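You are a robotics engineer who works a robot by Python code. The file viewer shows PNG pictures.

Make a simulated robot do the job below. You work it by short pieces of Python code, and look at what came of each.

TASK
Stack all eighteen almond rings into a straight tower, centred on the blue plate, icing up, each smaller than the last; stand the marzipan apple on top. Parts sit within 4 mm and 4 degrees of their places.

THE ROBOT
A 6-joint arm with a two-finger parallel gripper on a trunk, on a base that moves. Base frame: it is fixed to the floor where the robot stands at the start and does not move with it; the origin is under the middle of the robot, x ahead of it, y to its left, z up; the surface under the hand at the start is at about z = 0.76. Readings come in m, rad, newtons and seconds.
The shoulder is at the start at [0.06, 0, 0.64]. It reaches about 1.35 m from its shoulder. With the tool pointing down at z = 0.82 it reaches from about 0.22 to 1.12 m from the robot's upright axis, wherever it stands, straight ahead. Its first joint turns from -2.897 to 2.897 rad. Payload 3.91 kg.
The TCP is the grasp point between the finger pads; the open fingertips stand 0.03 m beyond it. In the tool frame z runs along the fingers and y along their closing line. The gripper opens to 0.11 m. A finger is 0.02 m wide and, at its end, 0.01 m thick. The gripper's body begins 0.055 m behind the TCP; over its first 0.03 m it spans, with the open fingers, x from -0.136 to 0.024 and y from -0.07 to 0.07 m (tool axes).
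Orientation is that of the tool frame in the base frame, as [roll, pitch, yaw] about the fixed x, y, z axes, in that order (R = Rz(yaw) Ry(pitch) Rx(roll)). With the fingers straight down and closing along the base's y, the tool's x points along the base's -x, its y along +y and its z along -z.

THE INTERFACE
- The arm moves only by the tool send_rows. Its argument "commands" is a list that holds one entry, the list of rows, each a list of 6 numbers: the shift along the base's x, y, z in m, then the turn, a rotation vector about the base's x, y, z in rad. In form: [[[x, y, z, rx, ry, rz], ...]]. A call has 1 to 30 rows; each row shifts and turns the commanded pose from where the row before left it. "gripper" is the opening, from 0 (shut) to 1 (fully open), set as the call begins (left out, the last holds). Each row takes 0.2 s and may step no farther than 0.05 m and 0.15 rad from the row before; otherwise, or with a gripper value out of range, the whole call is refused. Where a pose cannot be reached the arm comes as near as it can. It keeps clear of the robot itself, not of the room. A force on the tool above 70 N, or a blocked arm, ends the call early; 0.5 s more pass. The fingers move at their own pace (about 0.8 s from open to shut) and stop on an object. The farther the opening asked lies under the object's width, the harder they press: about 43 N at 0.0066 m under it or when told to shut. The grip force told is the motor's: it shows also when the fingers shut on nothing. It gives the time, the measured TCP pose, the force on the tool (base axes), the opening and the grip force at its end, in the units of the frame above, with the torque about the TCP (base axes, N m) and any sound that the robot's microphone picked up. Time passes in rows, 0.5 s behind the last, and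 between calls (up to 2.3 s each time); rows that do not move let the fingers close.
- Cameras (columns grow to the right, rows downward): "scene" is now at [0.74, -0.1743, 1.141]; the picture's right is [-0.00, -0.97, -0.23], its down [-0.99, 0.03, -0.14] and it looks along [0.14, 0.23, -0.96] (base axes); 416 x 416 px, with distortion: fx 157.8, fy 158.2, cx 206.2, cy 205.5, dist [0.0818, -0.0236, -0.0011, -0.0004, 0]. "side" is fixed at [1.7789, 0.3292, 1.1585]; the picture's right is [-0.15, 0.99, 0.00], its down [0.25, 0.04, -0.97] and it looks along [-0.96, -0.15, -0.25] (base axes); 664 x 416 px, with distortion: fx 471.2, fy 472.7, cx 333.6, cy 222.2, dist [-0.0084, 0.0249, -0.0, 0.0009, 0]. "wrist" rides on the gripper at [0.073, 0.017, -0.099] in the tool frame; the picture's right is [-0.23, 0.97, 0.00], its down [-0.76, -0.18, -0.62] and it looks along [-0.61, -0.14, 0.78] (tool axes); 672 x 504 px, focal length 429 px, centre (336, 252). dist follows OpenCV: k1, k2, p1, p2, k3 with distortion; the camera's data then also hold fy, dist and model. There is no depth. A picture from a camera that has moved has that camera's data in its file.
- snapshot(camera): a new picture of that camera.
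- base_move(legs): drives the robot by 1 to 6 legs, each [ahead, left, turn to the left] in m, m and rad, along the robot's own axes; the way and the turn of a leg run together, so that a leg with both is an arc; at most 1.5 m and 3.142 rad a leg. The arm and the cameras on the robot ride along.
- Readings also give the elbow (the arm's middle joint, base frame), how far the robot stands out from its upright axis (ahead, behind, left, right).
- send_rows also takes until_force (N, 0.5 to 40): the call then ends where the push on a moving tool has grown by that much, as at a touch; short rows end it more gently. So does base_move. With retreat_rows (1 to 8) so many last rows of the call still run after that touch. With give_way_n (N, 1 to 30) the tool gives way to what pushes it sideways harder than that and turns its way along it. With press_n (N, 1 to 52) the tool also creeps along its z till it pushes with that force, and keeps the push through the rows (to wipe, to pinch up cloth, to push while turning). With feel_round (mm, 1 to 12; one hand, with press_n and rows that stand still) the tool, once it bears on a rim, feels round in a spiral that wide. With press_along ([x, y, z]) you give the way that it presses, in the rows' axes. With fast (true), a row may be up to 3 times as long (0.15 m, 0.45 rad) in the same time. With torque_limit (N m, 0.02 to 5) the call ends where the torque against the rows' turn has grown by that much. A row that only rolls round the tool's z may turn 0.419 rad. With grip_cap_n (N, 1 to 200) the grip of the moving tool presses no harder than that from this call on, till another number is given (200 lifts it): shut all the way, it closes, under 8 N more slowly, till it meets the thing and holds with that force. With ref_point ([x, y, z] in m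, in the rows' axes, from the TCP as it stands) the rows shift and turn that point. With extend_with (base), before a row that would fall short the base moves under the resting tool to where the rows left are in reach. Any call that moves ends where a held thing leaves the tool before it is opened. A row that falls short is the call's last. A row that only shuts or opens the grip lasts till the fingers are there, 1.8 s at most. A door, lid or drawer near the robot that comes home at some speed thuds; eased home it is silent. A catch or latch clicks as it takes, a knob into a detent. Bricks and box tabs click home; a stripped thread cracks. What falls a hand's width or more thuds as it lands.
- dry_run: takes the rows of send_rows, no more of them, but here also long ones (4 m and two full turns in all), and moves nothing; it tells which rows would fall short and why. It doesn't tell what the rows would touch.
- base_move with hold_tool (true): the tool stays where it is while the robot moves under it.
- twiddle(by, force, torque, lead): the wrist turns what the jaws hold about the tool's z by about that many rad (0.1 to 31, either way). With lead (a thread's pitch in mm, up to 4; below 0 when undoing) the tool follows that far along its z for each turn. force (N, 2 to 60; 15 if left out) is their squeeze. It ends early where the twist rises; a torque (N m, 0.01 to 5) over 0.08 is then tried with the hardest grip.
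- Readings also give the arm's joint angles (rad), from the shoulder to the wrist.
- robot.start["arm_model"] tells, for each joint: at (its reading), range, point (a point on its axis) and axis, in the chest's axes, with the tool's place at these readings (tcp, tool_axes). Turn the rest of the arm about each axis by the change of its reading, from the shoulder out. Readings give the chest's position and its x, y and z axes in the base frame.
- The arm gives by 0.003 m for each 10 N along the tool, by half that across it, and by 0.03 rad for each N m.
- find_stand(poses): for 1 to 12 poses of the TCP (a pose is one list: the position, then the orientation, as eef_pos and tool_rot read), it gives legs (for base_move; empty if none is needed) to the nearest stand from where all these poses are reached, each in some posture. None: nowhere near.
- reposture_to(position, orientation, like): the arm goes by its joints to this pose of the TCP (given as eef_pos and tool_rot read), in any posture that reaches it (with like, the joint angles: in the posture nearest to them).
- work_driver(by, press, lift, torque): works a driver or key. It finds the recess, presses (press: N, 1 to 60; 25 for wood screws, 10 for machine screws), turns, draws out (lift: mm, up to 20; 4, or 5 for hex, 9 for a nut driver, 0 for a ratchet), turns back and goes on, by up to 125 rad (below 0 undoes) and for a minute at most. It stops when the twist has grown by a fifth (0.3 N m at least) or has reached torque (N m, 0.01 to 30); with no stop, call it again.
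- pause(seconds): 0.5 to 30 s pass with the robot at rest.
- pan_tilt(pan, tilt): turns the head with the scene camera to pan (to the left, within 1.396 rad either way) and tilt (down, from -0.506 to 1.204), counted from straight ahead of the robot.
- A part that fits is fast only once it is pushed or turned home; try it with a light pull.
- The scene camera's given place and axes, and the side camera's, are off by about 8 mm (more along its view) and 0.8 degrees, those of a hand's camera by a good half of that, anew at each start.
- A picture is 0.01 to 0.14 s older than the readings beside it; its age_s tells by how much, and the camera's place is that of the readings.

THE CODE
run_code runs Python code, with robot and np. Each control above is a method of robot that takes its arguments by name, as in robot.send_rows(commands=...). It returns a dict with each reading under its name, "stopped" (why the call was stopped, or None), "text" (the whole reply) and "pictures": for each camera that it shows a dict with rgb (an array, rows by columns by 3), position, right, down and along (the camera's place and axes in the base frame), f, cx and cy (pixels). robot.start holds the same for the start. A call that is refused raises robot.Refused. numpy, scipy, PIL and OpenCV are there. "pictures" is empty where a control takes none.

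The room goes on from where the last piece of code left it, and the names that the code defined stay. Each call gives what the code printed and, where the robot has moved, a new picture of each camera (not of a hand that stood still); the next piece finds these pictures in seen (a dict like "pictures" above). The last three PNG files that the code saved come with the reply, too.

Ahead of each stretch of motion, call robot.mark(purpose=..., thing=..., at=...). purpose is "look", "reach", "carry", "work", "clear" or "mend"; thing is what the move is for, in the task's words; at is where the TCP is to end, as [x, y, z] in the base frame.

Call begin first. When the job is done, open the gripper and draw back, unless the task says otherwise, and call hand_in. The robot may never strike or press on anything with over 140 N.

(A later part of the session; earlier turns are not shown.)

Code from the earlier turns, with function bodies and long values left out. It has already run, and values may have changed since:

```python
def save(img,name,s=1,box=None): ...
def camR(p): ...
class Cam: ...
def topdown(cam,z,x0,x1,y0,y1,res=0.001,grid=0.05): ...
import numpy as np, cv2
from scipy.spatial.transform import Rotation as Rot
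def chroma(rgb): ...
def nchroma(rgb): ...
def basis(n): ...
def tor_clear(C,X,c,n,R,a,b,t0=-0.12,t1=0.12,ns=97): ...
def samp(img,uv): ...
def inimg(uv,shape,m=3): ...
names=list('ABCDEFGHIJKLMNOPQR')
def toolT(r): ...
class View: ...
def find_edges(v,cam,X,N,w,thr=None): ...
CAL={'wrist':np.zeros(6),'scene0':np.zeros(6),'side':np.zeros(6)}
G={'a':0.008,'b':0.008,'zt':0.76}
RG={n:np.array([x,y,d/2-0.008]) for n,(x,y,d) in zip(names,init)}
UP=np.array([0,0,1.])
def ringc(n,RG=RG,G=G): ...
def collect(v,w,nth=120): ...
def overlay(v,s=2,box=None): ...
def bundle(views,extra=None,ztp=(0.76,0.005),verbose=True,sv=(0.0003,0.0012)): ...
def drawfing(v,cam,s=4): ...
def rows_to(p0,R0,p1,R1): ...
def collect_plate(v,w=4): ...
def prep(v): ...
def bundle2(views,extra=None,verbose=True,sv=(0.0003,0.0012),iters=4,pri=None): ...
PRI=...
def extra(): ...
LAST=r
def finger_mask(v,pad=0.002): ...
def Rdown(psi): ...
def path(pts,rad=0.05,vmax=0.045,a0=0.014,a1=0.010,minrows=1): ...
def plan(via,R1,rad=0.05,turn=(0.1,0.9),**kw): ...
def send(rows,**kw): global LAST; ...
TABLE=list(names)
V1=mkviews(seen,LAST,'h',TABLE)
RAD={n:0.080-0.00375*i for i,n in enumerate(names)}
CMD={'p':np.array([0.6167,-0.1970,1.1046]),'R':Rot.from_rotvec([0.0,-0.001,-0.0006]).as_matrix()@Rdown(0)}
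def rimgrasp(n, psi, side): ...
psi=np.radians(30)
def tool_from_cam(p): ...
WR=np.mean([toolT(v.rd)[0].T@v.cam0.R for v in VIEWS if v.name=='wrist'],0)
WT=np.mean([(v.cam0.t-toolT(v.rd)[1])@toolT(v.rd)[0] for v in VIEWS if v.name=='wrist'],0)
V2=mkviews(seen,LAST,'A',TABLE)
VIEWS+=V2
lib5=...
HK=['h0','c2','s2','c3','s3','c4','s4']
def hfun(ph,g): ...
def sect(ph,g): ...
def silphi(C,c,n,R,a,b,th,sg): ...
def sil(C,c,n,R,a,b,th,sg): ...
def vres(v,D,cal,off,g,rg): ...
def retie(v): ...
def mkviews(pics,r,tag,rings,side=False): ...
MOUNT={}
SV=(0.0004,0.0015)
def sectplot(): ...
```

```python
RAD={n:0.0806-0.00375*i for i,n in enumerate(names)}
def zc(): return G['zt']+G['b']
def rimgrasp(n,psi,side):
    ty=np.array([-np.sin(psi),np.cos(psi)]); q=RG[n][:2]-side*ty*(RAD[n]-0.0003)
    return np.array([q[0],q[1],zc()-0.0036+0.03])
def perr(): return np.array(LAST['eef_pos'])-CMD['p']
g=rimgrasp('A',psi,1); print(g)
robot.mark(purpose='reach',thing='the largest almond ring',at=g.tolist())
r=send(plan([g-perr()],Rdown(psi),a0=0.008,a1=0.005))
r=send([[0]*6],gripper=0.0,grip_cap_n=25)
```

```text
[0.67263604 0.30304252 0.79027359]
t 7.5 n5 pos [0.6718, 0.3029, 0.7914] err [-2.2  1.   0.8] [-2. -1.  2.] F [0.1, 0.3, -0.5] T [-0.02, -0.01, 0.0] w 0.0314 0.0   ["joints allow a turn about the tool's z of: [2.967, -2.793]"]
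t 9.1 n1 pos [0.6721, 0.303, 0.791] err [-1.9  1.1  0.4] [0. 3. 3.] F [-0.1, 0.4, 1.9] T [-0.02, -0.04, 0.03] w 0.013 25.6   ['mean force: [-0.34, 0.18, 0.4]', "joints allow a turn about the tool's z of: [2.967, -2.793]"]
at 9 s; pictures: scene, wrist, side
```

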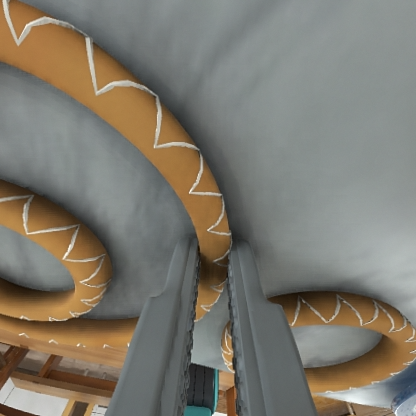

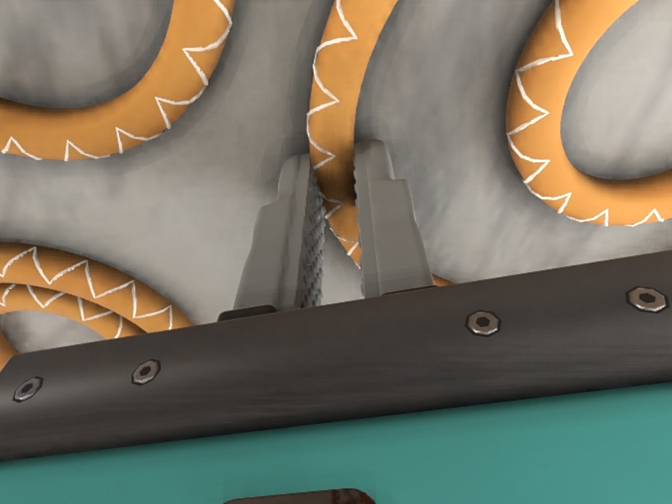

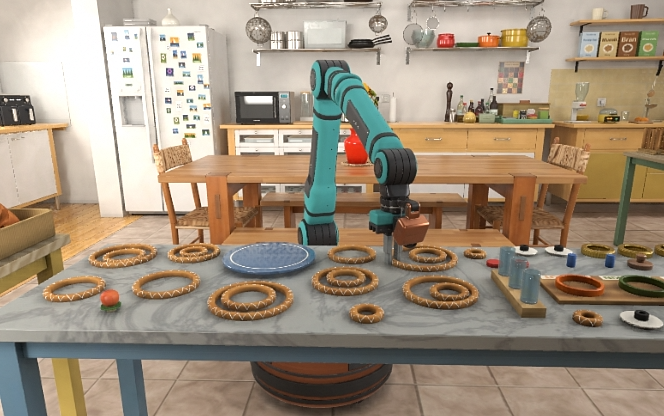

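```python
lib6 = r'''
def nrm(t): 
    n=np.array([t[0],t[1],1.]); return n/np.linalg.norm(n)
def ring_edges(v,c,n,R,w,occ):
    cam=v.cam(); out=[]; dist=np.linalg.norm(c-cam.t)
    th=np.linspace(0,2*np.pi,60 if v.name=='side' else 360,endpoint=False)
    for sg in (1,-1):
        X,N=sil(cam.t,c,n,R,0,0,th,sg); mg=2.5*np.linalg.norm(X-cam.t,axis=1)/cam.fx
        D,_=tor_clear(cam.t,X+N*(mg[:,None]+0.0008),c,n,R,0.0075,0.007); ok=D>1+0.5*mg/0.0075
        for (c2,n2,R2) in occ:
            D,_=tor_clear(cam.t,X,c2,n2,R2,0.008,0.0075); ok&=D>1+1.3*mg/0.008
        e,nn,f=find_edges(v,cam,X,N,w); ok&=f
        # thin out to about one sample in 2 px
        uv=cam.proj(X); cs=np.floor(np.r_[0,np.cumsum(np.minimum(np.linalg.norm(np.diff(uv,axis=0),axis=1),10))]/2); ok&=np.r_[True,np.diff(cs)>0]
        if ok.sum(): out.append((sg,th[ok],e[ok],nn[ok]))
    return out
def fit_ring(views,R,c0,t0=(0,0),occ=(),ws=(10,5,3,2),sp=(0.005,0.005,0.005),st=0.05,quiet=False):
    x=np.r_[c0,t0].astype(float); mu=x.copy(); sg0=np.r_[sp,st,st]; cams=[v.cam() for v in views]
    for w in ws:
        E=[ring_edges(v,x[:3],nrm(x[3:]),R,(w if v.name!='side' else 2),occ) for v in views]
        def res(x):
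            o=[]
            for cam,e in zip(cams,E):
                o.append(np.concatenate([((cam.proj(sil(cam.t,x[:3],nrm(x[3:]),R,0,0,th,sg)[0])-ee)*nn).sum(1) for sg,th,ee,nn in e]+[np.zeros(0)]))
            return o
        for it in range(4):
            r=np.concatenate(res(x)); J=np.stack([(np.concatenate(res(x+1e-6*np.eye(5)[j]))-r)/1e-6 for j in range(5)],1)
            s0=max(0.4,1.48*np.median(np.abs(r))) if len(r) else 1; wt=1/(1+(r/(1.5*s0))**2)/(2.5*s0)**2
            H=J.T@(J*wt[:,None])+np.diag(1/sg0**2); x=x-np.linalg.solve(H,J.T@(wt*r)+(x-mu)/sg0**2)
    sd=np.sqrt(np.diag(np.linalg.inv(H))); rr=res(x)
    if not quiet: print('  ring',np.round(x[:3]*1000,1),'tilt deg',np.round(np.degrees(x[3:]),2),'sd',np.round(sd[:3]*1000,2),np.round(np.degrees(sd[3:]),2),[(len(q),round(1.48*float(np.median(np.abs(q))),2)) if len(q) else 0 for q in rr])
    for v,e in zip(views,E): v.lastE=e
    return x
def draw(v,rings,s=None,box=None,cols=((0,255,0),(0,255,255),(255,0,255))):
    s=s or {'wrist':1.5,'scene':1.82,'side':3}[v.name]
    cam=v.cam(); im=cv2.resize(v.p['rgb'],None,fx=s,fy=s,interpolation=cv2.INTER_CUBIC); th=np.linspace(0,2*np.pi,240)
    for i,(c,n,R) in enumerate(rings):
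        for sg in (1,-1):
            X,N=sil(cam.t,c,n,R,0,0,th,sg); q=(X-cam.t)@cam.R; ok=(q[:,2]>0.01)&(np.hypot(q[:,0],q[:,1])<1.8*q[:,2]); uv=((cam.proj(X)+0.5)*s-0.5)*16
            for j in range(len(th)-1):
                if ok[j] and ok[j+1]: cv2.line(im,tuple(uv[j].astype(int)),tuple(uv[j+1].astype(int)),cols[min(i,len(cols)-1)],1,cv2.LINE_AA,4)
    for o in getattr(v,'lastE',[]):
        for e in o[2]: cv2.circle(im,tuple(np.round((e+0.5)*s-0.5).astype(int)),1,(255,0,0),-1)
    return im
def pair(V,rings,name='fit.png'):
    a=draw(V[0],rings)[:570]; b=draw(V[1],rings); a=np.vstack([a,np.zeros((b.shape[0]-a.shape[0],a.shape[1],3),np.uint8)]); save(np.hstack([a,b]),name)
def table_occ(skip=()): return [(ringc(n),UP,RAD[n]) for n in TABLE if n not in skip]
def inhand(x,v):
    Rt,pt=toolT(v.rd); Q=Rot.from_rotvec(v.off[3:]).as_matrix(); Rt=Q@Rt; pt=pt+v.off[:3]
    return (x[:3]-pt)@Rt, nrm(x[3:])@Rt
'''
exec(lib6)
TABLE.remove('A')
V3=mkviews(seen,LAST,'Ag',TABLE)
x=fit_ring(V3,RAD['A'],ringc('A'),occ=table_occ())
print(ringc('A'), [np.round(q,4) for q in inhand(x,V3[0])])
pair(V3,[(x[:3],nrm(x[3:]),RAD['A'])]+table_occ())
```

```text
ring [633.8 373.1 762.9] tilt deg [0.54 0.27] sd [0.08 0.07 0.32] [0.11 0.44] [(42, 0.43), (116, 0.35)]
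[0.63248604 0.37258436 0.76387359] [array([-0.0022,  0.0797,  0.0282]), array([-0.0085,  0.001 , -1.    ])]
at 9 s; pictures: fit.png
```

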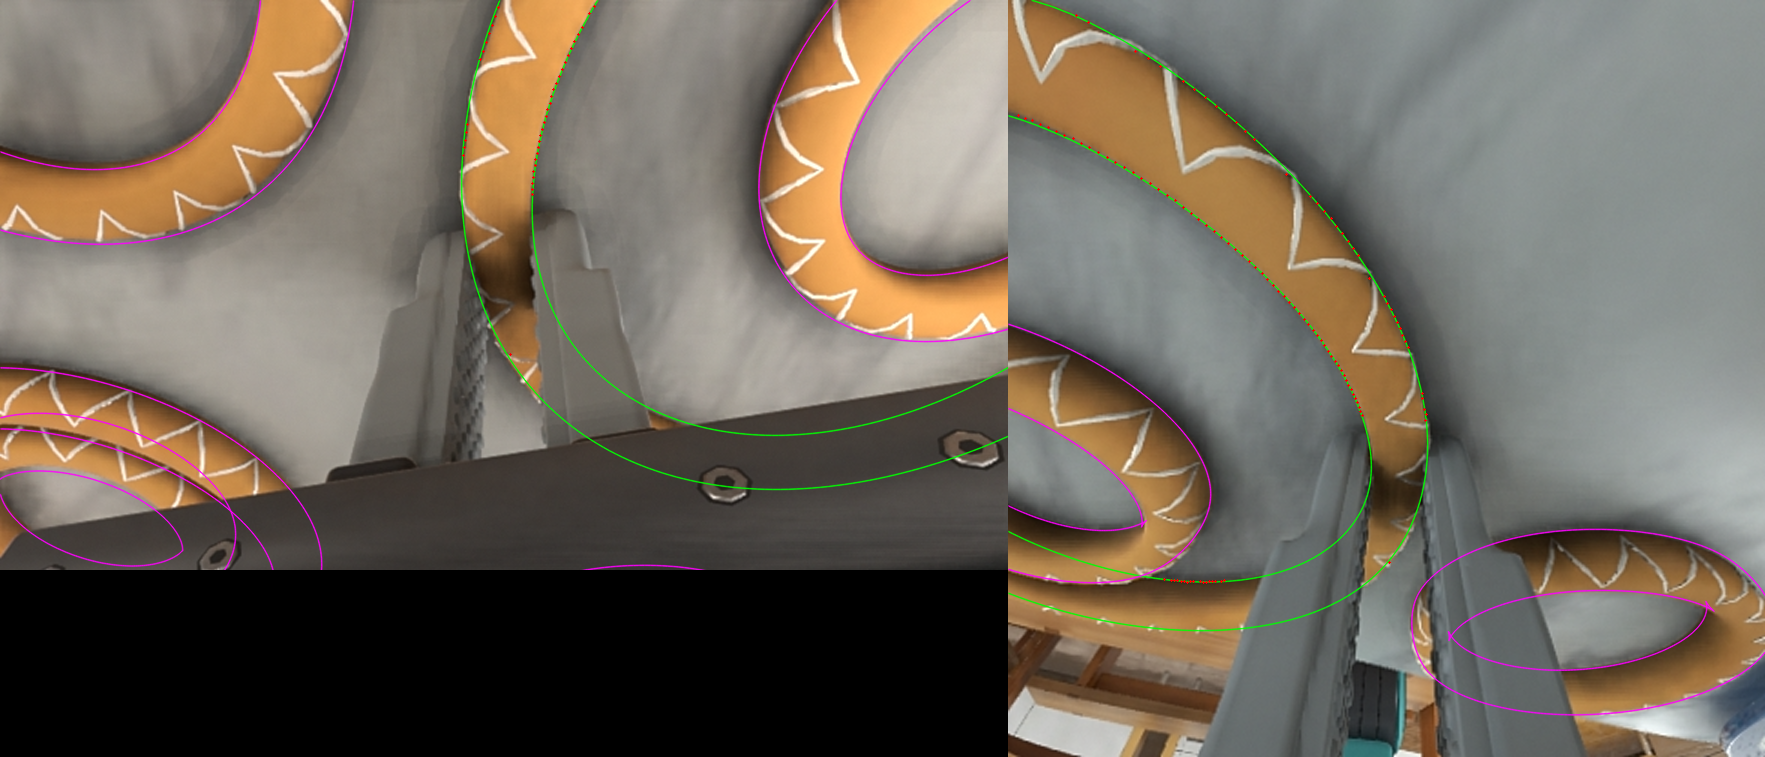

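```python
def addviews(V,ws=(6,3,2),verbose=True,held=None):
    global VIEWS
    if held is not None:
        for v in V: mask_ring(v,*held)
    VIEWS+=V
    for w in ws:
        for v in V: collect(v,w); collect_plate(v,w+1)
        sd=bundle2(VIEWS,extra,verbose=False,sv=SV,iters=2)
    if verbose:
        print('off',np.round(V[0].off*1000,1),[ (v.name,len(q),round(1.48*float(np.median(np.abs(q))),2)) for v in V for q in [vres(v,prep(v),CAL[v.key],v.off,G,np.array([RG[n] for n in names]))] if len(q)])
        print('wr',np.round(CAL['wrist']*1000,1),'sc',np.round(CAL['scene1']*1000,1),'zc %.4f plate %.4f %.4f %.4f fl %.4f'%(zc(),G['px'],G['py'],G['zt']+G['ph'],G['fl']))
    return sd
def mask_ring(v,c,n,R,pad=0.003):
    cam=v.cam(); e1,e2,n=basis(n); m=(v.mask>0.5).astype(np.uint8); th=np.linspace(0,2*np.pi,73); ph=np.linspace(0,2*np.pi,10,endpoint=False); rr=0.0085+pad
    S=np.array([[c+(R+rr*np.cos(p))*(np.cos(t)*e1+np.sin(t)*e2)+rr*np.sin(p)*n for p in ph] for t in th])
    for i in range(72):
        X=S[i:i+2].reshape(-1,3); q=(X-cam.t)@cam.R
        if (q[:,2]<0.008).any(): continue
        cv2.fillConvexPoly(m,cv2.convexHull(np.clip(cam.proj(X),-3000,3000).astype(np.int32)),0)
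    v.mask=m.astype(np.float32)
addviews(V3,held=(x[:3],nrm(x[3:]),RAD['A']))
Vt=mkviews(seen,LAST,'Ag',TABLE)
for a,b in zip(Vt,V3): a.off=b.off
x=fit_ring(Vt,RAD['A'],ringc('A'),occ=table_occ()); hc,hn=inhand(x,Vt[0]); print(hc,hn)
PZ=G['zt']+G['ph']
def tcp_for(c,R,hc): return np.array(c)-R@hc
R1=Rdown(0.0); seat=np.array([G['px'],G['py'],PZ+0.006]); tp=tcp_for(seat,R1,hc); print(tp)
robot.mark(purpose='carry',thing='the largest almond ring, to the blue plate',at=tp.tolist())
p=CMD['p']
r=send(plan([p+[0,0,0.075],tp+[0,0,0.06],tp+[0,0,0.018]],R1,rad=[(0.04,0.08),(0.1,0.035)],turn=(0.15,0.85),vmax=0.04,a0=0.008,a1=0.007))
```

```text
off [ 0.6  0.2  0.3  0.3 -0.5  0.4] [('wrist', 181, 0.29), ('scene', 177, 0.2)]
wr [-0.8  4.9 -1.1 -5.3  0.6 -4.2] sc [ 4.8 -6.3 -1.   4.1 -3.1 -2.2] zc 0.7637 plate 0.6999 -0.0003 0.7740 fl 0.0300
  ring [634.4 373.2 763.3] tilt deg [0.55 0.08] sd [0.08 0.07 0.33] [0.11 0.46] [(43, 0.49), (115, 0.34)]
[-0.00217385  0.07974741  0.02807734] [-0.00745685 -0.00200608 -0.99997019]
[ 0.69768018 -0.07999999  0.8081155 ]
t 13.7 n17 pos [0.6958, -0.0787, 0.8277] err [-1.9  1.3  1.6] [-6.  4.  1.] F [-0.2, 0.1, -0.4] T [-0.05, 0.03, 0.0] w 0.013 25.6   ["joints allow a turn about the tool's z of: [3.142, -2.793]"]
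at 14 s; pictures: scene, wrist, side
```

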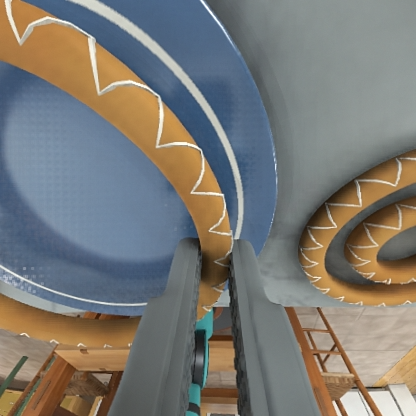

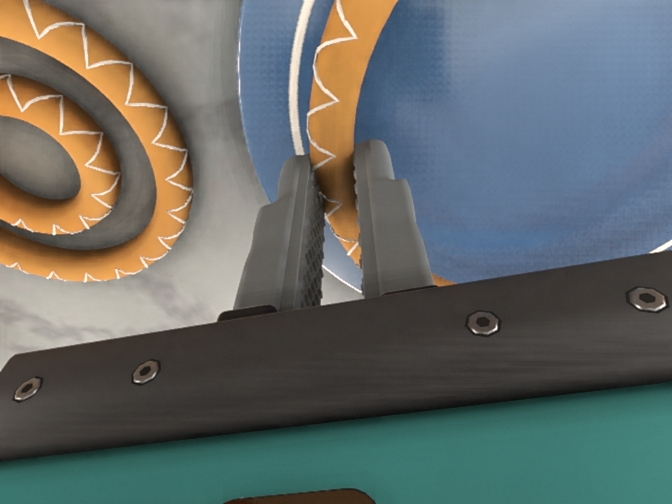

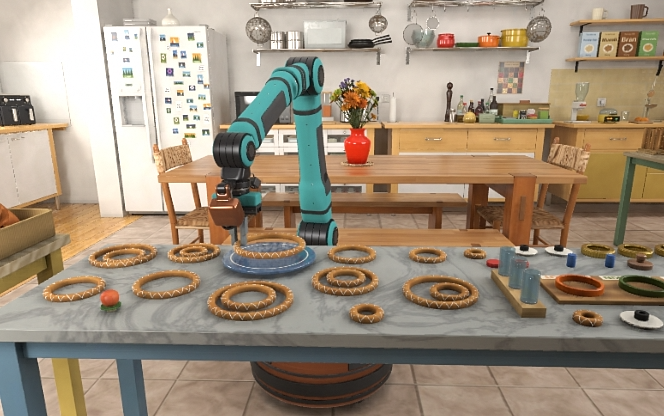

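```python
def held_guess(r,hc,hn):
    Rt,pt=toolT(r); n=Rt@hn; return pt+Rt@hc, n[:2]/n[2]
c0,t0=held_guess(LAST,hc,hn)
Vb=mkviews(seen,LAST,'Ap',TABLE); addviews(Vb,held=(c0,nrm(t0),RAD['A']))
print([None if v.pobs is None else len(v.pobs[0]) for v in Vb])
Vt=mkviews(seen,LAST,'Ap',TABLE,side=True)
for a,b in zip(Vt,Vb): a.off=b.off
x=fit_ring(Vt[:2],RAD['A'],c0,t0,occ=table_occ()); print(inhand(x,Vt[0]))
x=fit_ring(Vt,RAD['A'],c0,t0,occ=table_occ()); print(inhand(x,Vt[0]))
pair(Vt,[(x[:3],nrm(x[3:]),RAD['A'])]+table_occ())
save(draw(Vt[2],[(x[:3],nrm(x[3:]),RAD['A'])],s=8)[8*210:8*285,8*200:8*340],'sd.png')
```

```text
off [-0.2 -0.4 -0.3 -0.6 -0.2  0.9] [('wrist', 284, 0.26), ('scene', 214, 0.31)]
wr [-1.   5.  -1.2 -4.9  1.  -4.6] sc [ 4.7 -6.5 -1.   3.7 -2.7 -2.4] zc 0.7639 plate 0.7000 -0.0001 0.7742 fl 0.0300
[None, 46]
  ring [697.7   0.2 798.8] tilt deg [ 0.58 -0.24] sd [0.07 0.07 0.15] [0.21 0.22] [(42, 0.41), (137, 0.28)]
(array([-0.0023409 ,  0.0794694 ,  0.02808936]), array([-0.00624421, -0.0103618 , -0.99992682]))
  ring [697.8   0.2 799. ] tilt deg [ 0.23 -0.58] sd [0.07 0.07 0.14] [0.18 0.2 ] [(45, 0.52), (137, 0.36), (61, 0.75)]
(array([-0.00241476,  0.07952926,  0.02797124]), array([-0.00023719, -0.01634113, -0.99986645]))
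at 14 s; pictures: fit.png, sd.png
```

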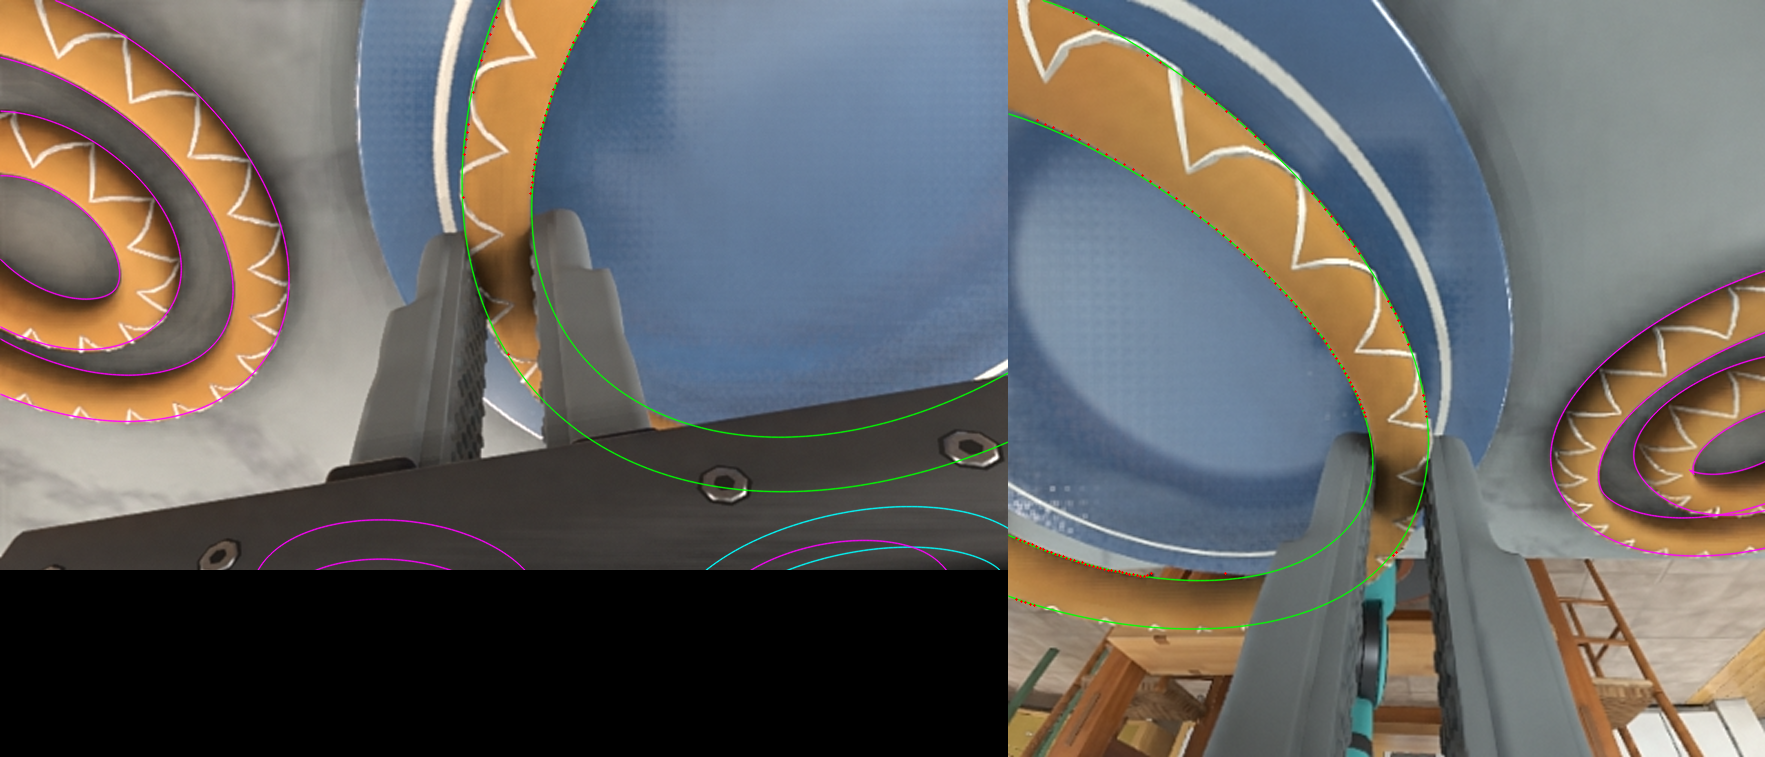

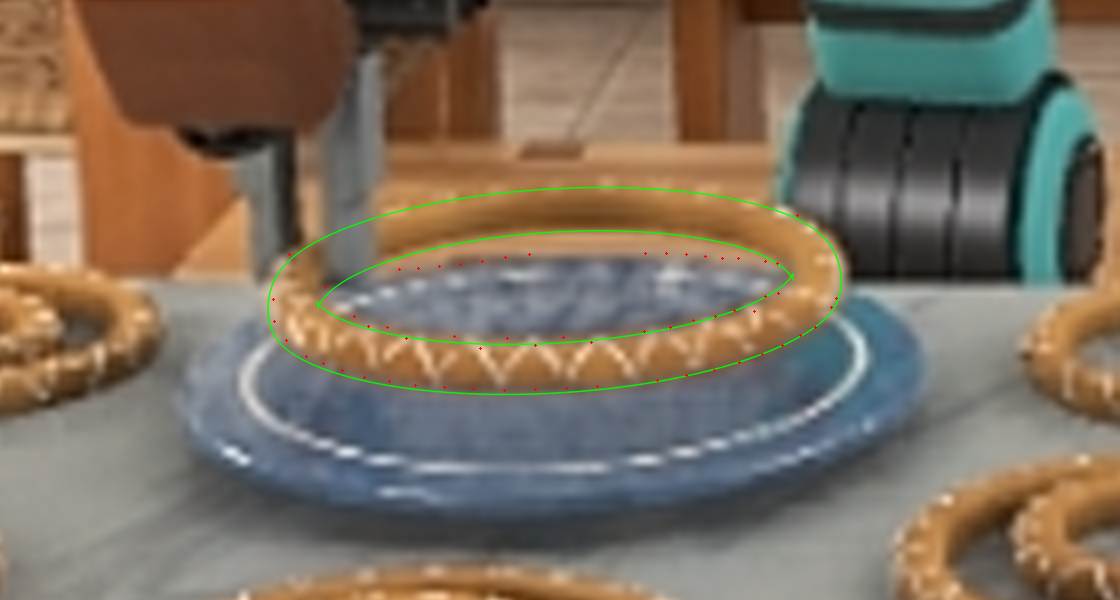

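```python
x=fit_ring(Vt[:2],RAD['A'],c0,t0,occ=table_occ(),quiet=True); hc,hn=inhand(x,Vt[0])
PZ=G['zt']+G['ph']; seat=np.array([G['px'],G['py'],PZ+0.0058])
d=seat-x[:3]+[0,0,-0.0007]; print(d)
rows=plan([CMD['p']+d*[1,1,0.55],CMD['p']+d],Rot.from_rotvec([0.003,-0.002,0]).as_matrix()@CMD['R'],rad=0.004,turn=(0,0.6),vmax=0.005,a0=0.004,a1=0.0015)
print(np.round(rows[:,2]*1000,1))
r=send(rows,until_force=6)
```

```text
[ 0.00226742 -0.0003074  -0.01959475]
[-2.7 -4.8 -4.9 -3.9 -2.4 -0.9]
t 15.2 n6 pos [0.6989, -0.0789, 0.8077] err [-1.   1.4  1.2] [-0. -3.  1.] F [0.6, -0.1, -0.7] T [-0.03, 0.01, 0.0] w 0.013 24.3   ["joints allow a turn about the tool's z of: [3.142, -2.793]"]
at 15 s; pictures: scene, wrist, side
```

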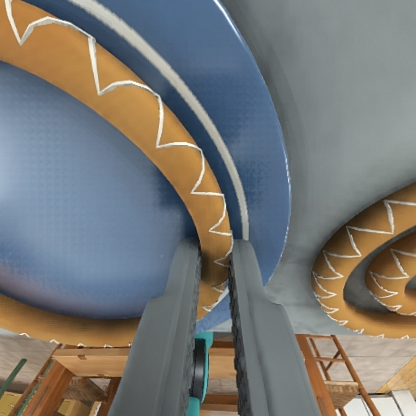

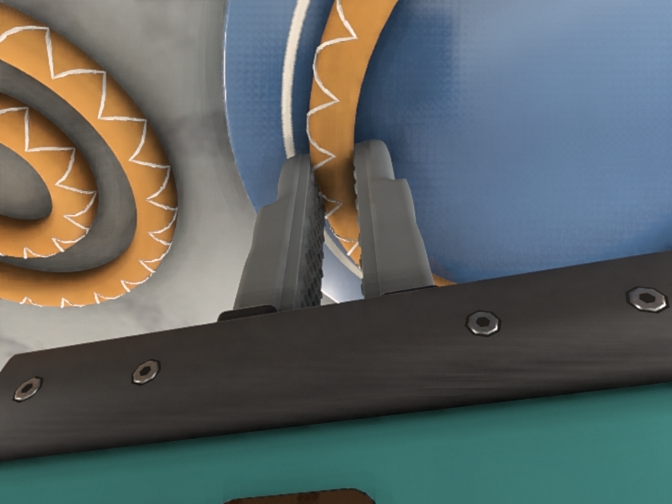

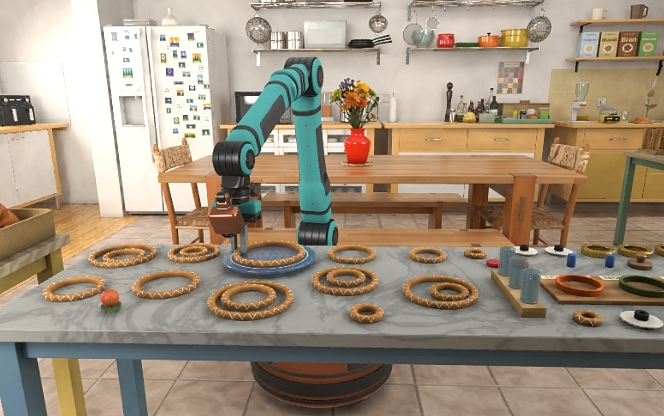

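```python
c0,t0=held_guess(LAST,hc,hn)
Vb=mkviews(seen,LAST,'Ap2',TABLE); addviews(Vb,held=(c0,nrm(t0),RAD['A']))
print([None if v.pobs is None else len(v.pobs[0]) for v in Vb])
Vt=mkviews(seen,LAST,'Ap',TABLE,side=True)
for a,b in zip(Vt,Vb): a.off=b.off
x=fit_ring(Vt[:2],RAD['A'],c0,t0,occ=table_occ()); print(inhand(x,Vt[0]))
print({k:round(G[k]*1000,3) for k in HK}); save(sectplot(),'sec.png')
for v in VIEWS:
    if v.name=='wrist':
        vs=[u for u in VIEWS if u.rd is v.rd and u.name!='side']; o=[]
        for u in vs:
            R=u.given.R@MOUNT[u.key][0].T; p=u.given.t-R@MOUNT[u.key][1]; Rt,pt=toolT(u.rd)
            o.append(np.round(np.r_[p-pt,Rot.from_matrix(R@Rt.T).as_rotvec()]*1000,1))
        print(v.tag,np.round(v.off*1000,1),*o)
save(draw(Vt[2],[],s=8)[8*210:8*285,8*200:8*340],'sd.png')
```

```text
off [-0.5 -0.7 -0.  -1.2  0.4 -0.7] [('wrist', 233, 0.27), ('scene', 93, 0.33)]
wr [-1.   5.2 -1.2 -4.6  1.2 -4.8] sc [ 4.6 -6.5 -0.9  3.6 -2.5 -2.4] zc 0.7639 plate 0.7001 0.0001 0.7742 fl 0.0300
[None, None]
  ring [701.1   0.3 779.6] tilt deg [ 0.31 -0.43] sd [0.08 0.07 0.15] [0.14 0.15] [(29, 1.19), (142, 0.27)]
(array([-0.00257934,  0.07980701,  0.02822072]), array([-0.01007349, -0.00613338, -0.99993045]))
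{'h0': 7.578, 'c2': 0.373, 's2': -0.108, 'c3': -0.05, 's3': -0.37, 'c4': -0.426, 's4': -0.087}
 [ 0.2  0.5 -0.1  1.  -0.5 -0.3] [-0.5 -0.  -0.3  1.3  1.4 -0.1] [ 0.  0.  0.  0. -0.  0.]
h [ 0.2  0.2  0.1 -0.2 -1.1  0. ] [-0.5 -0.1 -0.4 -0.3  0.4 -0.2] [ 0.1  0.5 -0.5 -0.1 -0.7 -0.5]
A [-0.4 -0.2 -0.1 -0.5  0.5  0.5] [ 0.8  0.6  0.8  0.1 -2.   0.3] [ 0.2 -0.5  0.5 -0.3  0.6  0.5]
Ag [0.5 0.4 0.4 0.1 0.8 0.4] [ 0.6  0.2  2.1  1.9 -0.3 -0.2] [1.2 0.2 0.9 0.3 0.4 0.3]
Ap [-0.  -0.2 -0.2 -0.2 -0.4  0.8] [ 0.9  0.1 -0.1  1.9 -2.7 -1.5] [ 0.3 -0.3  0.2  1.3 -1.5 -1.6]
Ap2 [-0.5 -0.7 -0.  -1.2  0.4 -0.7] [-1.3  0.3 -0.7  1.1 -2.4 -2.2] [-0.4 -0.7  0.4  0.4 -0.4 -1.7]
at 15 s; pictures: sec.png, sd.png
```

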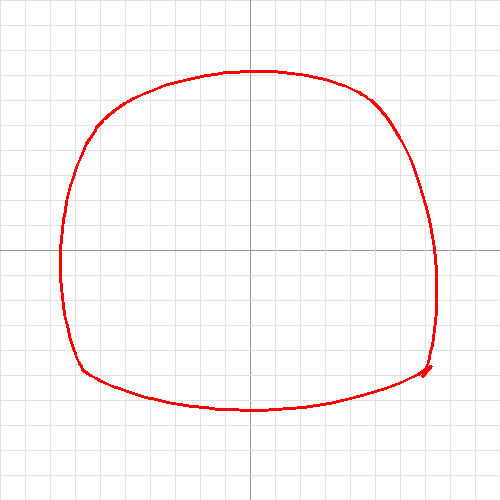

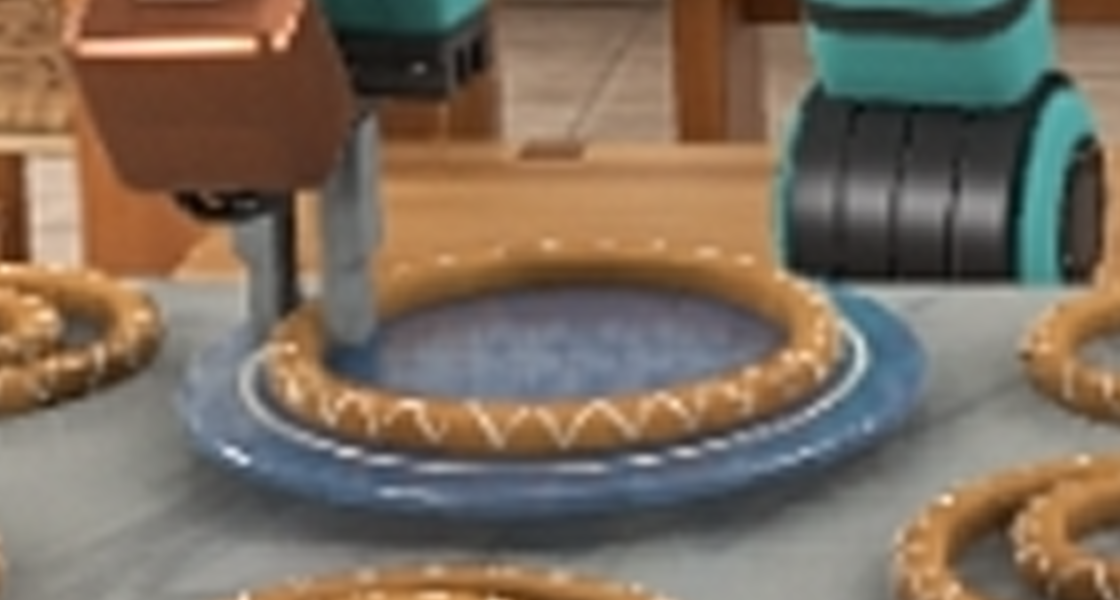

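```python
rows=np.zeros((6,6)); rows[:,2]=-0.0007; rows[0,0]=-0.0004; rows[1,0]=-0.0003
r=send(rows,until_force=2.5); print(r['text'])
```

```text
t 16.2 n6 pos [0.6984, -0.0794, 0.8079] err [-0.8  0.9  5.6] [-0. -3.  1.] F [-0.7, -0.3, -1.6] T [-0.09, -0.02, 0.0] w 0.013 24.8 STOP stopped in row 3: the force on the tool changed by as much as was asked; the commanded pose now lies on the row's line, as far along as the tool got ["joints allow a turn about the tool's z of: [3.142, -2.793]", "stopped in row 3: the force on the tool changed by as much as was asked; the commanded pose now lies on the row's line, as far along as the tool got"]
time: 16.2
eef_pos: [0.6984, -0.0794, 0.8079]
tool_rot: [3.139, 0.005, -3.141]
force: [-0.7, -0.3, -1.6]
wrist_torque: [-0.09, -0.02, 0.0]
gripper_width: 0.013
finger_force: 24.8
joint angles: [0.126, 0.14, 0.0, 1.897, 0.003, 1.098, -0.126]
elbow: [0.1865, -0.0137, 1.221]
joints allow a turn about the tool's z of: [3.142, -2.793]
robot x, y, heading: [0.0001, -0.0001, 0.001]
stands out: [0.807, 0.305, 0.305, 0.305]
chest position: [0.0633, 0.0007, 0.6405]
chest axes: [[1.0, 0.0, -0.0036], [0.0, 1.0, 0.0003], [0.0036, -0.0003, 1.0]]
head pan, tilt: [0.047, 0.525]
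stopped in row 3: the force on the tool changed by as much as was asked; the commanded pose now lies on the row's line, as far along as the tool got
at 16 s; pictures: scene, wrist, side
```

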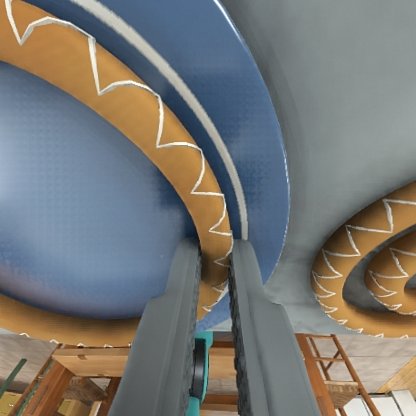

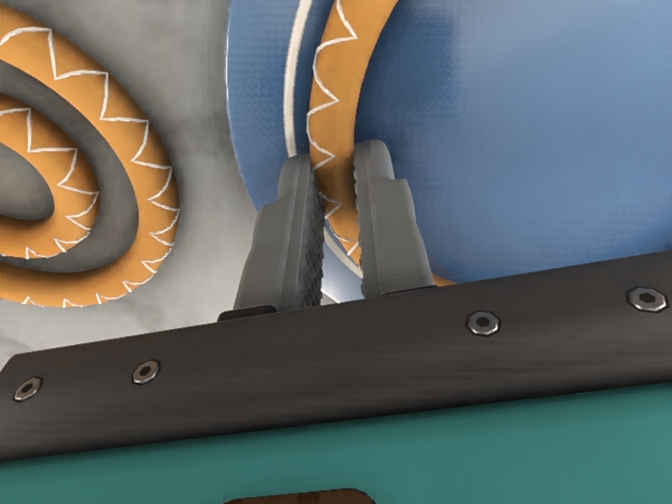

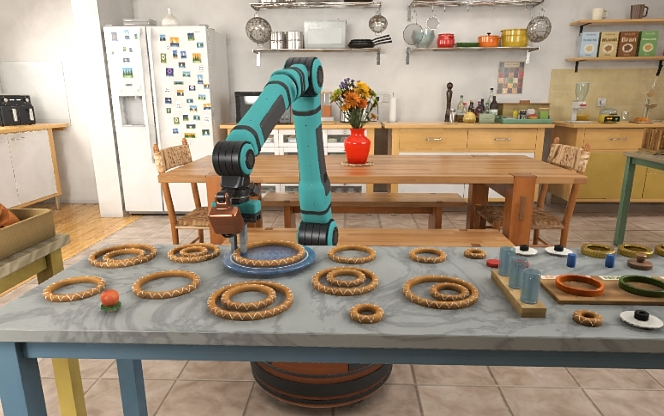

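```python
CMD['p']=np.array(LAST['eef_pos'])-np.array([-0.001,0.0012,0.0012])
def release(w,up=0.05,thing='the almond ring'):
    tp=CMD['p']+[0,0,up]
    robot.mark(purpose='clear',thing=thing,at=tp.tolist())
    return send(np.vstack([np.zeros((1,6)),plan([tp],CMD['R'],a0=0.009,a1=0.012)]),gripper=w/0.11)
r=release(0.028,thing='the largest almond ring')
```

```text
t 18.1 n6 pos [0.697, -0.0789, 0.8575] err [-2.4  1.7  0.8] [-0. -3.  1.] F [-0.3, -0.8, 0.1] T [-0.01, 0.04, -0.01] w 0.0281 0.1   ["joints allow a turn about the tool's z of: [3.142, -2.793]"]
at 18 s; pictures: scene, wrist, side
```

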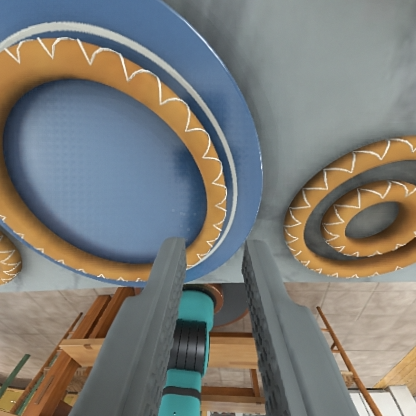

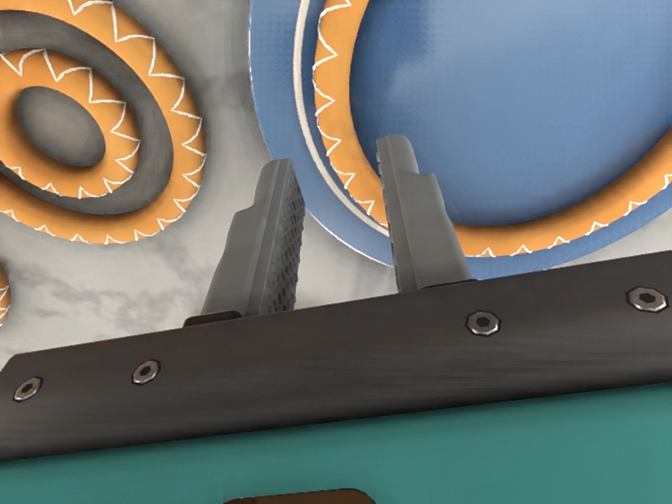

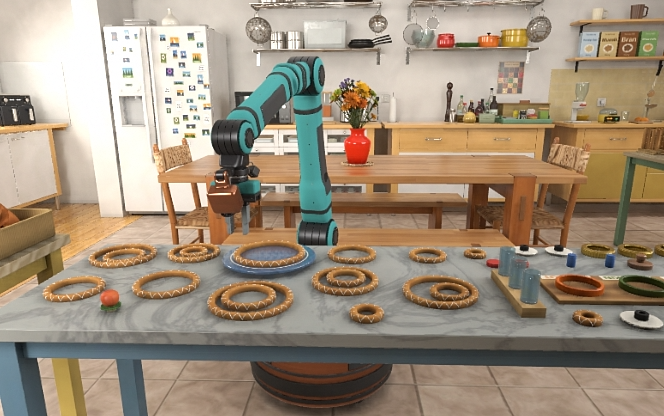

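```python
TOWER={}
def tower_occ(skip=()): return [(x[:3],nrm(x[3:]),RAD[n]) for n,x in TOWER.items() if n not in skip]
def collect_plate(v,w=4):
    cam=v.cam(); th=np.linspace(0,2*np.pi,200,endpoint=False); v.pobs=None
    X=np.stack([G['px']+G['pr']*np.cos(th),G['py']+G['pr']*np.sin(th),np.full(len(th),G['zt']+G['ph'])],1)
    uv=cam.proj(X); t=np.roll(uv,-1,0)-np.roll(uv,1,0); n=np.stack([t[:,1],-t[:,0]],1); n/=np.linalg.norm(n,axis=1,keepdims=True)+1e-9
    E=[];I=[]
    for i in range(len(th)):
        q=(X[i]-cam.t)@cam.R
        if q[2]<0.03 or np.hypot(q[0],q[1])>1.7*q[2]: continue
        er=np.array([np.cos(th[i]),np.sin(th[i]),0]); hw=abs((cam.proj(X[i]+0.0017*er)-uv[i])@n[i])+1.5
        ss=np.arange(-w-hw,w+hw+.01,0.25); pts=uv[i]+ss[:,None]*n[i]
        if not inimg(pts,v.nc.shape,1).all() or samp(v.mask,pts).min()<0.99: continue
        p=samp(v.Rr,pts); c=samp(v.nc,pts)
        if c[:3].mean()>-0.07 or c[-3:].mean()>-0.07 or c.max()>0.12: continue
        base=np.linspace(p[:3].mean(),p[-3:].mean(),len(p)); q=p-base
        if q.max()<40: continue
        q=np.clip(q-0.3*q.max(),0,0.4*q.max()); E.append(uv[i]+n[i]*(q@ss)/q.sum()); I.append(i)
    if len(I)>3: v.pobs=(th[I],np.array(E),n[I])
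def mask_all(V,rings,pad=0.0):
    for v in V:
        for q in rings: mask_ring(v,*q,pad=pad)
def check_tower(n,guess,pics,r,show=True):
    TOWER[n]=np.r_[guess,0,0]
    Vb=mkviews(pics,r,n+'r',TABLE); mask_all(Vb,tower_occ()); addviews(Vb)
    Vt=mkviews(pics,r,n+'r',TABLE)
    for a,b in zip(Vt,Vb): a.off=b.off
    x=fit_ring(Vt,RAD[n],guess,occ=table_occ()+tower_occ([n]),ws=(6,4,3,2),st=0.02); TOWER[n]=x
    print('  plate pts',[0 if v.pobs is None else len(v.pobs[0]) for v in Vb],'off centre mm',np.round((x[:2]-[G['px'],G['py']])*1000,1),'z over plate %.1f'%((x[2]-G['zt']-G['ph'])*1000))
    if show: pair(Vt,[(x[:3],nrm(x[3:]),RAD[n])])
    return x
x=check_tower('A',[0.7005,0,0.7795],seen,LAST)
```

```text
off [ 0.5 -0.3 -0.1  0.3  0.2  0.2] [('wrist', 365, 0.25), ('scene', 275, 0.25)]
wr [-1.   5.2 -1.3 -4.2  0.9 -4.3] sc [ 4.6 -6.6 -0.9  3.1 -2.6 -2.1] zc 0.7638 plate 0.6999 -0.0000 0.7743 fl 0.0300
  ring [700.5  -0.1 780.1] tilt deg [ 0.08 -0.32] sd [0.07 0.07 0.11] [0.09 0.12] [(148, 0.52), (312, 0.4)]
  plate pts [19, 33] off centre mm [ 0.6 -0.1] z over plate 5.8
at 18 s; pictures: fit.png
```

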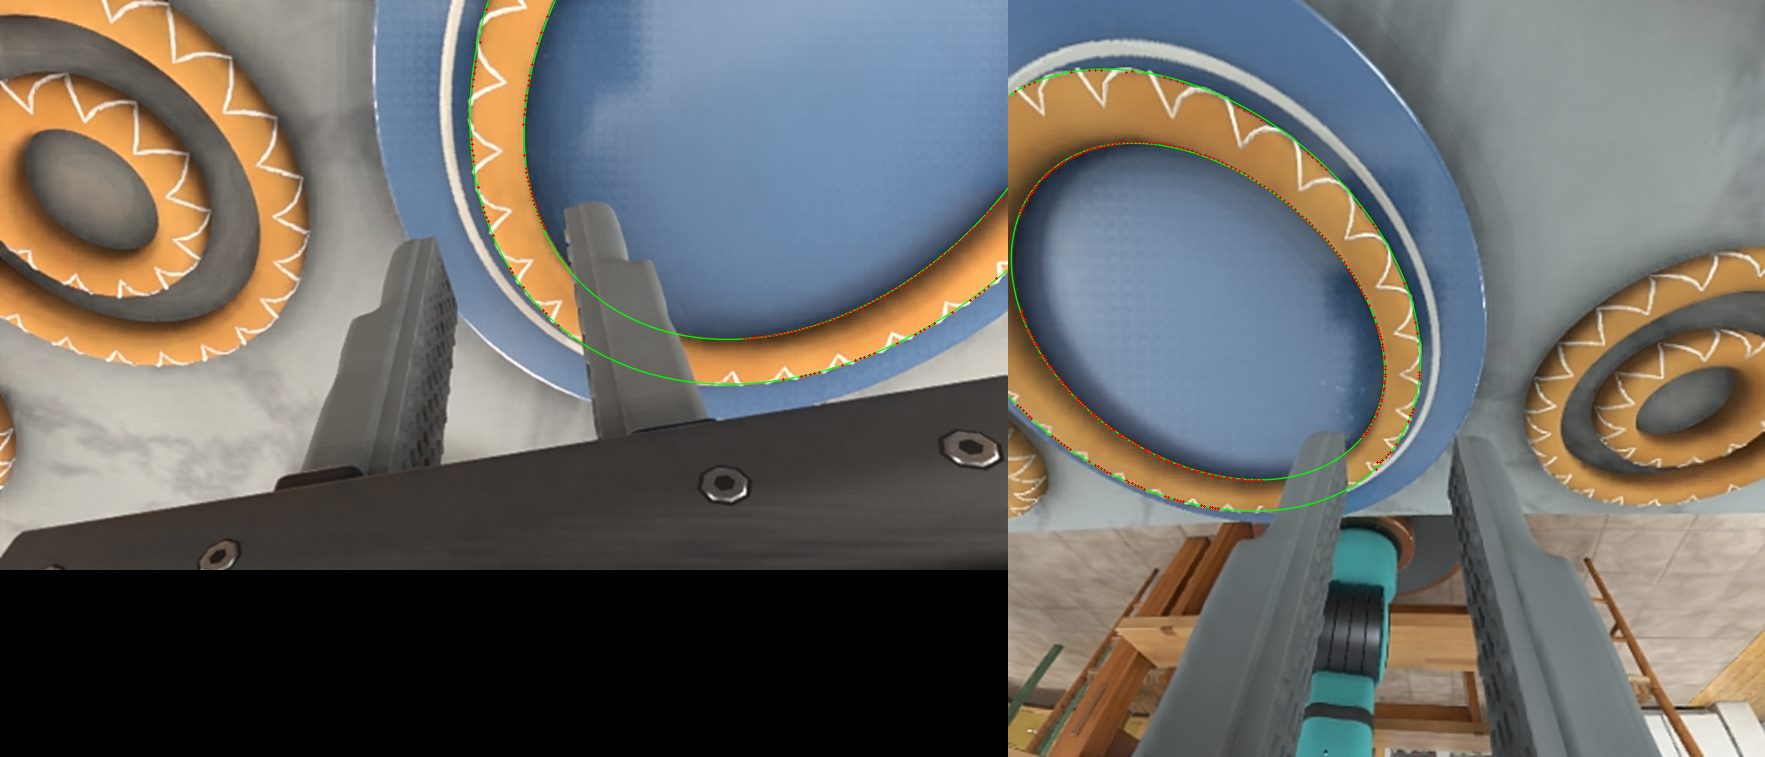

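```python
def finger_clear(n,tcp,psi,w):
    ty=np.array([-np.sin(psi),np.cos(psi)]); tx=np.array([-np.cos(psi),-np.sin(psi)]); out=[]
    for sg in (1,-1):
        pts=np.array([tcp[:2]+tx*a+ty*sg*(w/2+b) for a in np.linspace(-.01,.01,9) for b in (0,0.005,0.01)])
        d={o:(np.abs(np.linalg.norm(pts-RG[o][:2],axis=1)-RAD[o])-0.0076).min() for o in TABLE}
        d['plate']=(np.linalg.norm(pts-[G['px'],G['py']],axis=1)-0.114).min()
        out.append([(k,round(d[k]*1000,1)) for k in sorted(d,key=d.get)[:2]])
    return out
def reach(n,psi,side,w,via=None,hov=0.035,rad=None,goal=None):
    global GR
    g=rimgrasp(n,psi,side) if goal is None else goal; GR=dict(n=n,psi=psi,side=side,w=w)
    print(n,np.round(g,4),finger_clear(n,g,psi,w))
    robot.mark(purpose='reach',thing='almond ring %d of 18'%(names.index(n)+1),at=g.tolist())
    if via is None: via=[np.r_[g[:2],max(CMD['p'][2],g[2]+hov+0.03)]]; rad=[(0.12,0.06)]
    r=send(plan(list(via)+[g+[0,0,hov]-ERR],Rdown(psi),rad=rad,turn=(0.05,0.85),a0=0.012,a1=0.009),gripper=w/0.11)
    return r
def snap(): return {c:robot.snapshot(camera=c)['pictures'][c] for c in ('wrist','scene')}
def look_table(pics,tag,show=False):
    V=mkviews(pics,LAST,tag,TABLE); mask_all(V,tower_occ(),0.002); addviews(V); return V
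ERR=np.array([-0.0018,0.0013,0.0006])
r=reach('B',np.radians(-35),-1,0.026)
V=look_table(snap(),'B'); g=rimgrasp('B',GR['psi'],-1); print(g,finger_clear('B',g,GR['psi'],0.026)); pair(V,table_occ())
```

```text
B [0.9833 0.0949 0.7902] [[('B', np.float64(5.1)), ('J', np.float64(48.0))], [('B', np.float64(4.9)), ('J', np.float64(12.0))]]
t 21.3 n12 pos [0.9838, 0.0954, 0.8265] err [-1.3  1.8  1.9] [2. 5. 0.] F [-0.1, -0.6, -0.4] T [0.03, 0.01, 0.04] w 0.0261 0.1   ["joints allow a turn about the tool's z of: [2.269, -3.665]"]
off [-0.1  0.3 -0.4 -1.2 -1.3 -0.8] [('wrist', 241, 0.3), ('scene', 339, 0.68)]
wr [-1.1  5.1 -1.3 -4.5  0.5 -3.3] sc [ 4.6 -6.4 -0.8  3.8 -2.7 -1.8] zc 0.7639 plate 0.6998 -0.0001 0.7744 fl 0.0300
[0.98284094 0.09466901 0.79033479] [[('B', np.float64(5.1)), ('J', np.float64(47.7))], [('B', np.float64(4.9)), ('J', np.float64(11.7))]]
at 21 s; pictures: scene, wrist, side, fit.png
```

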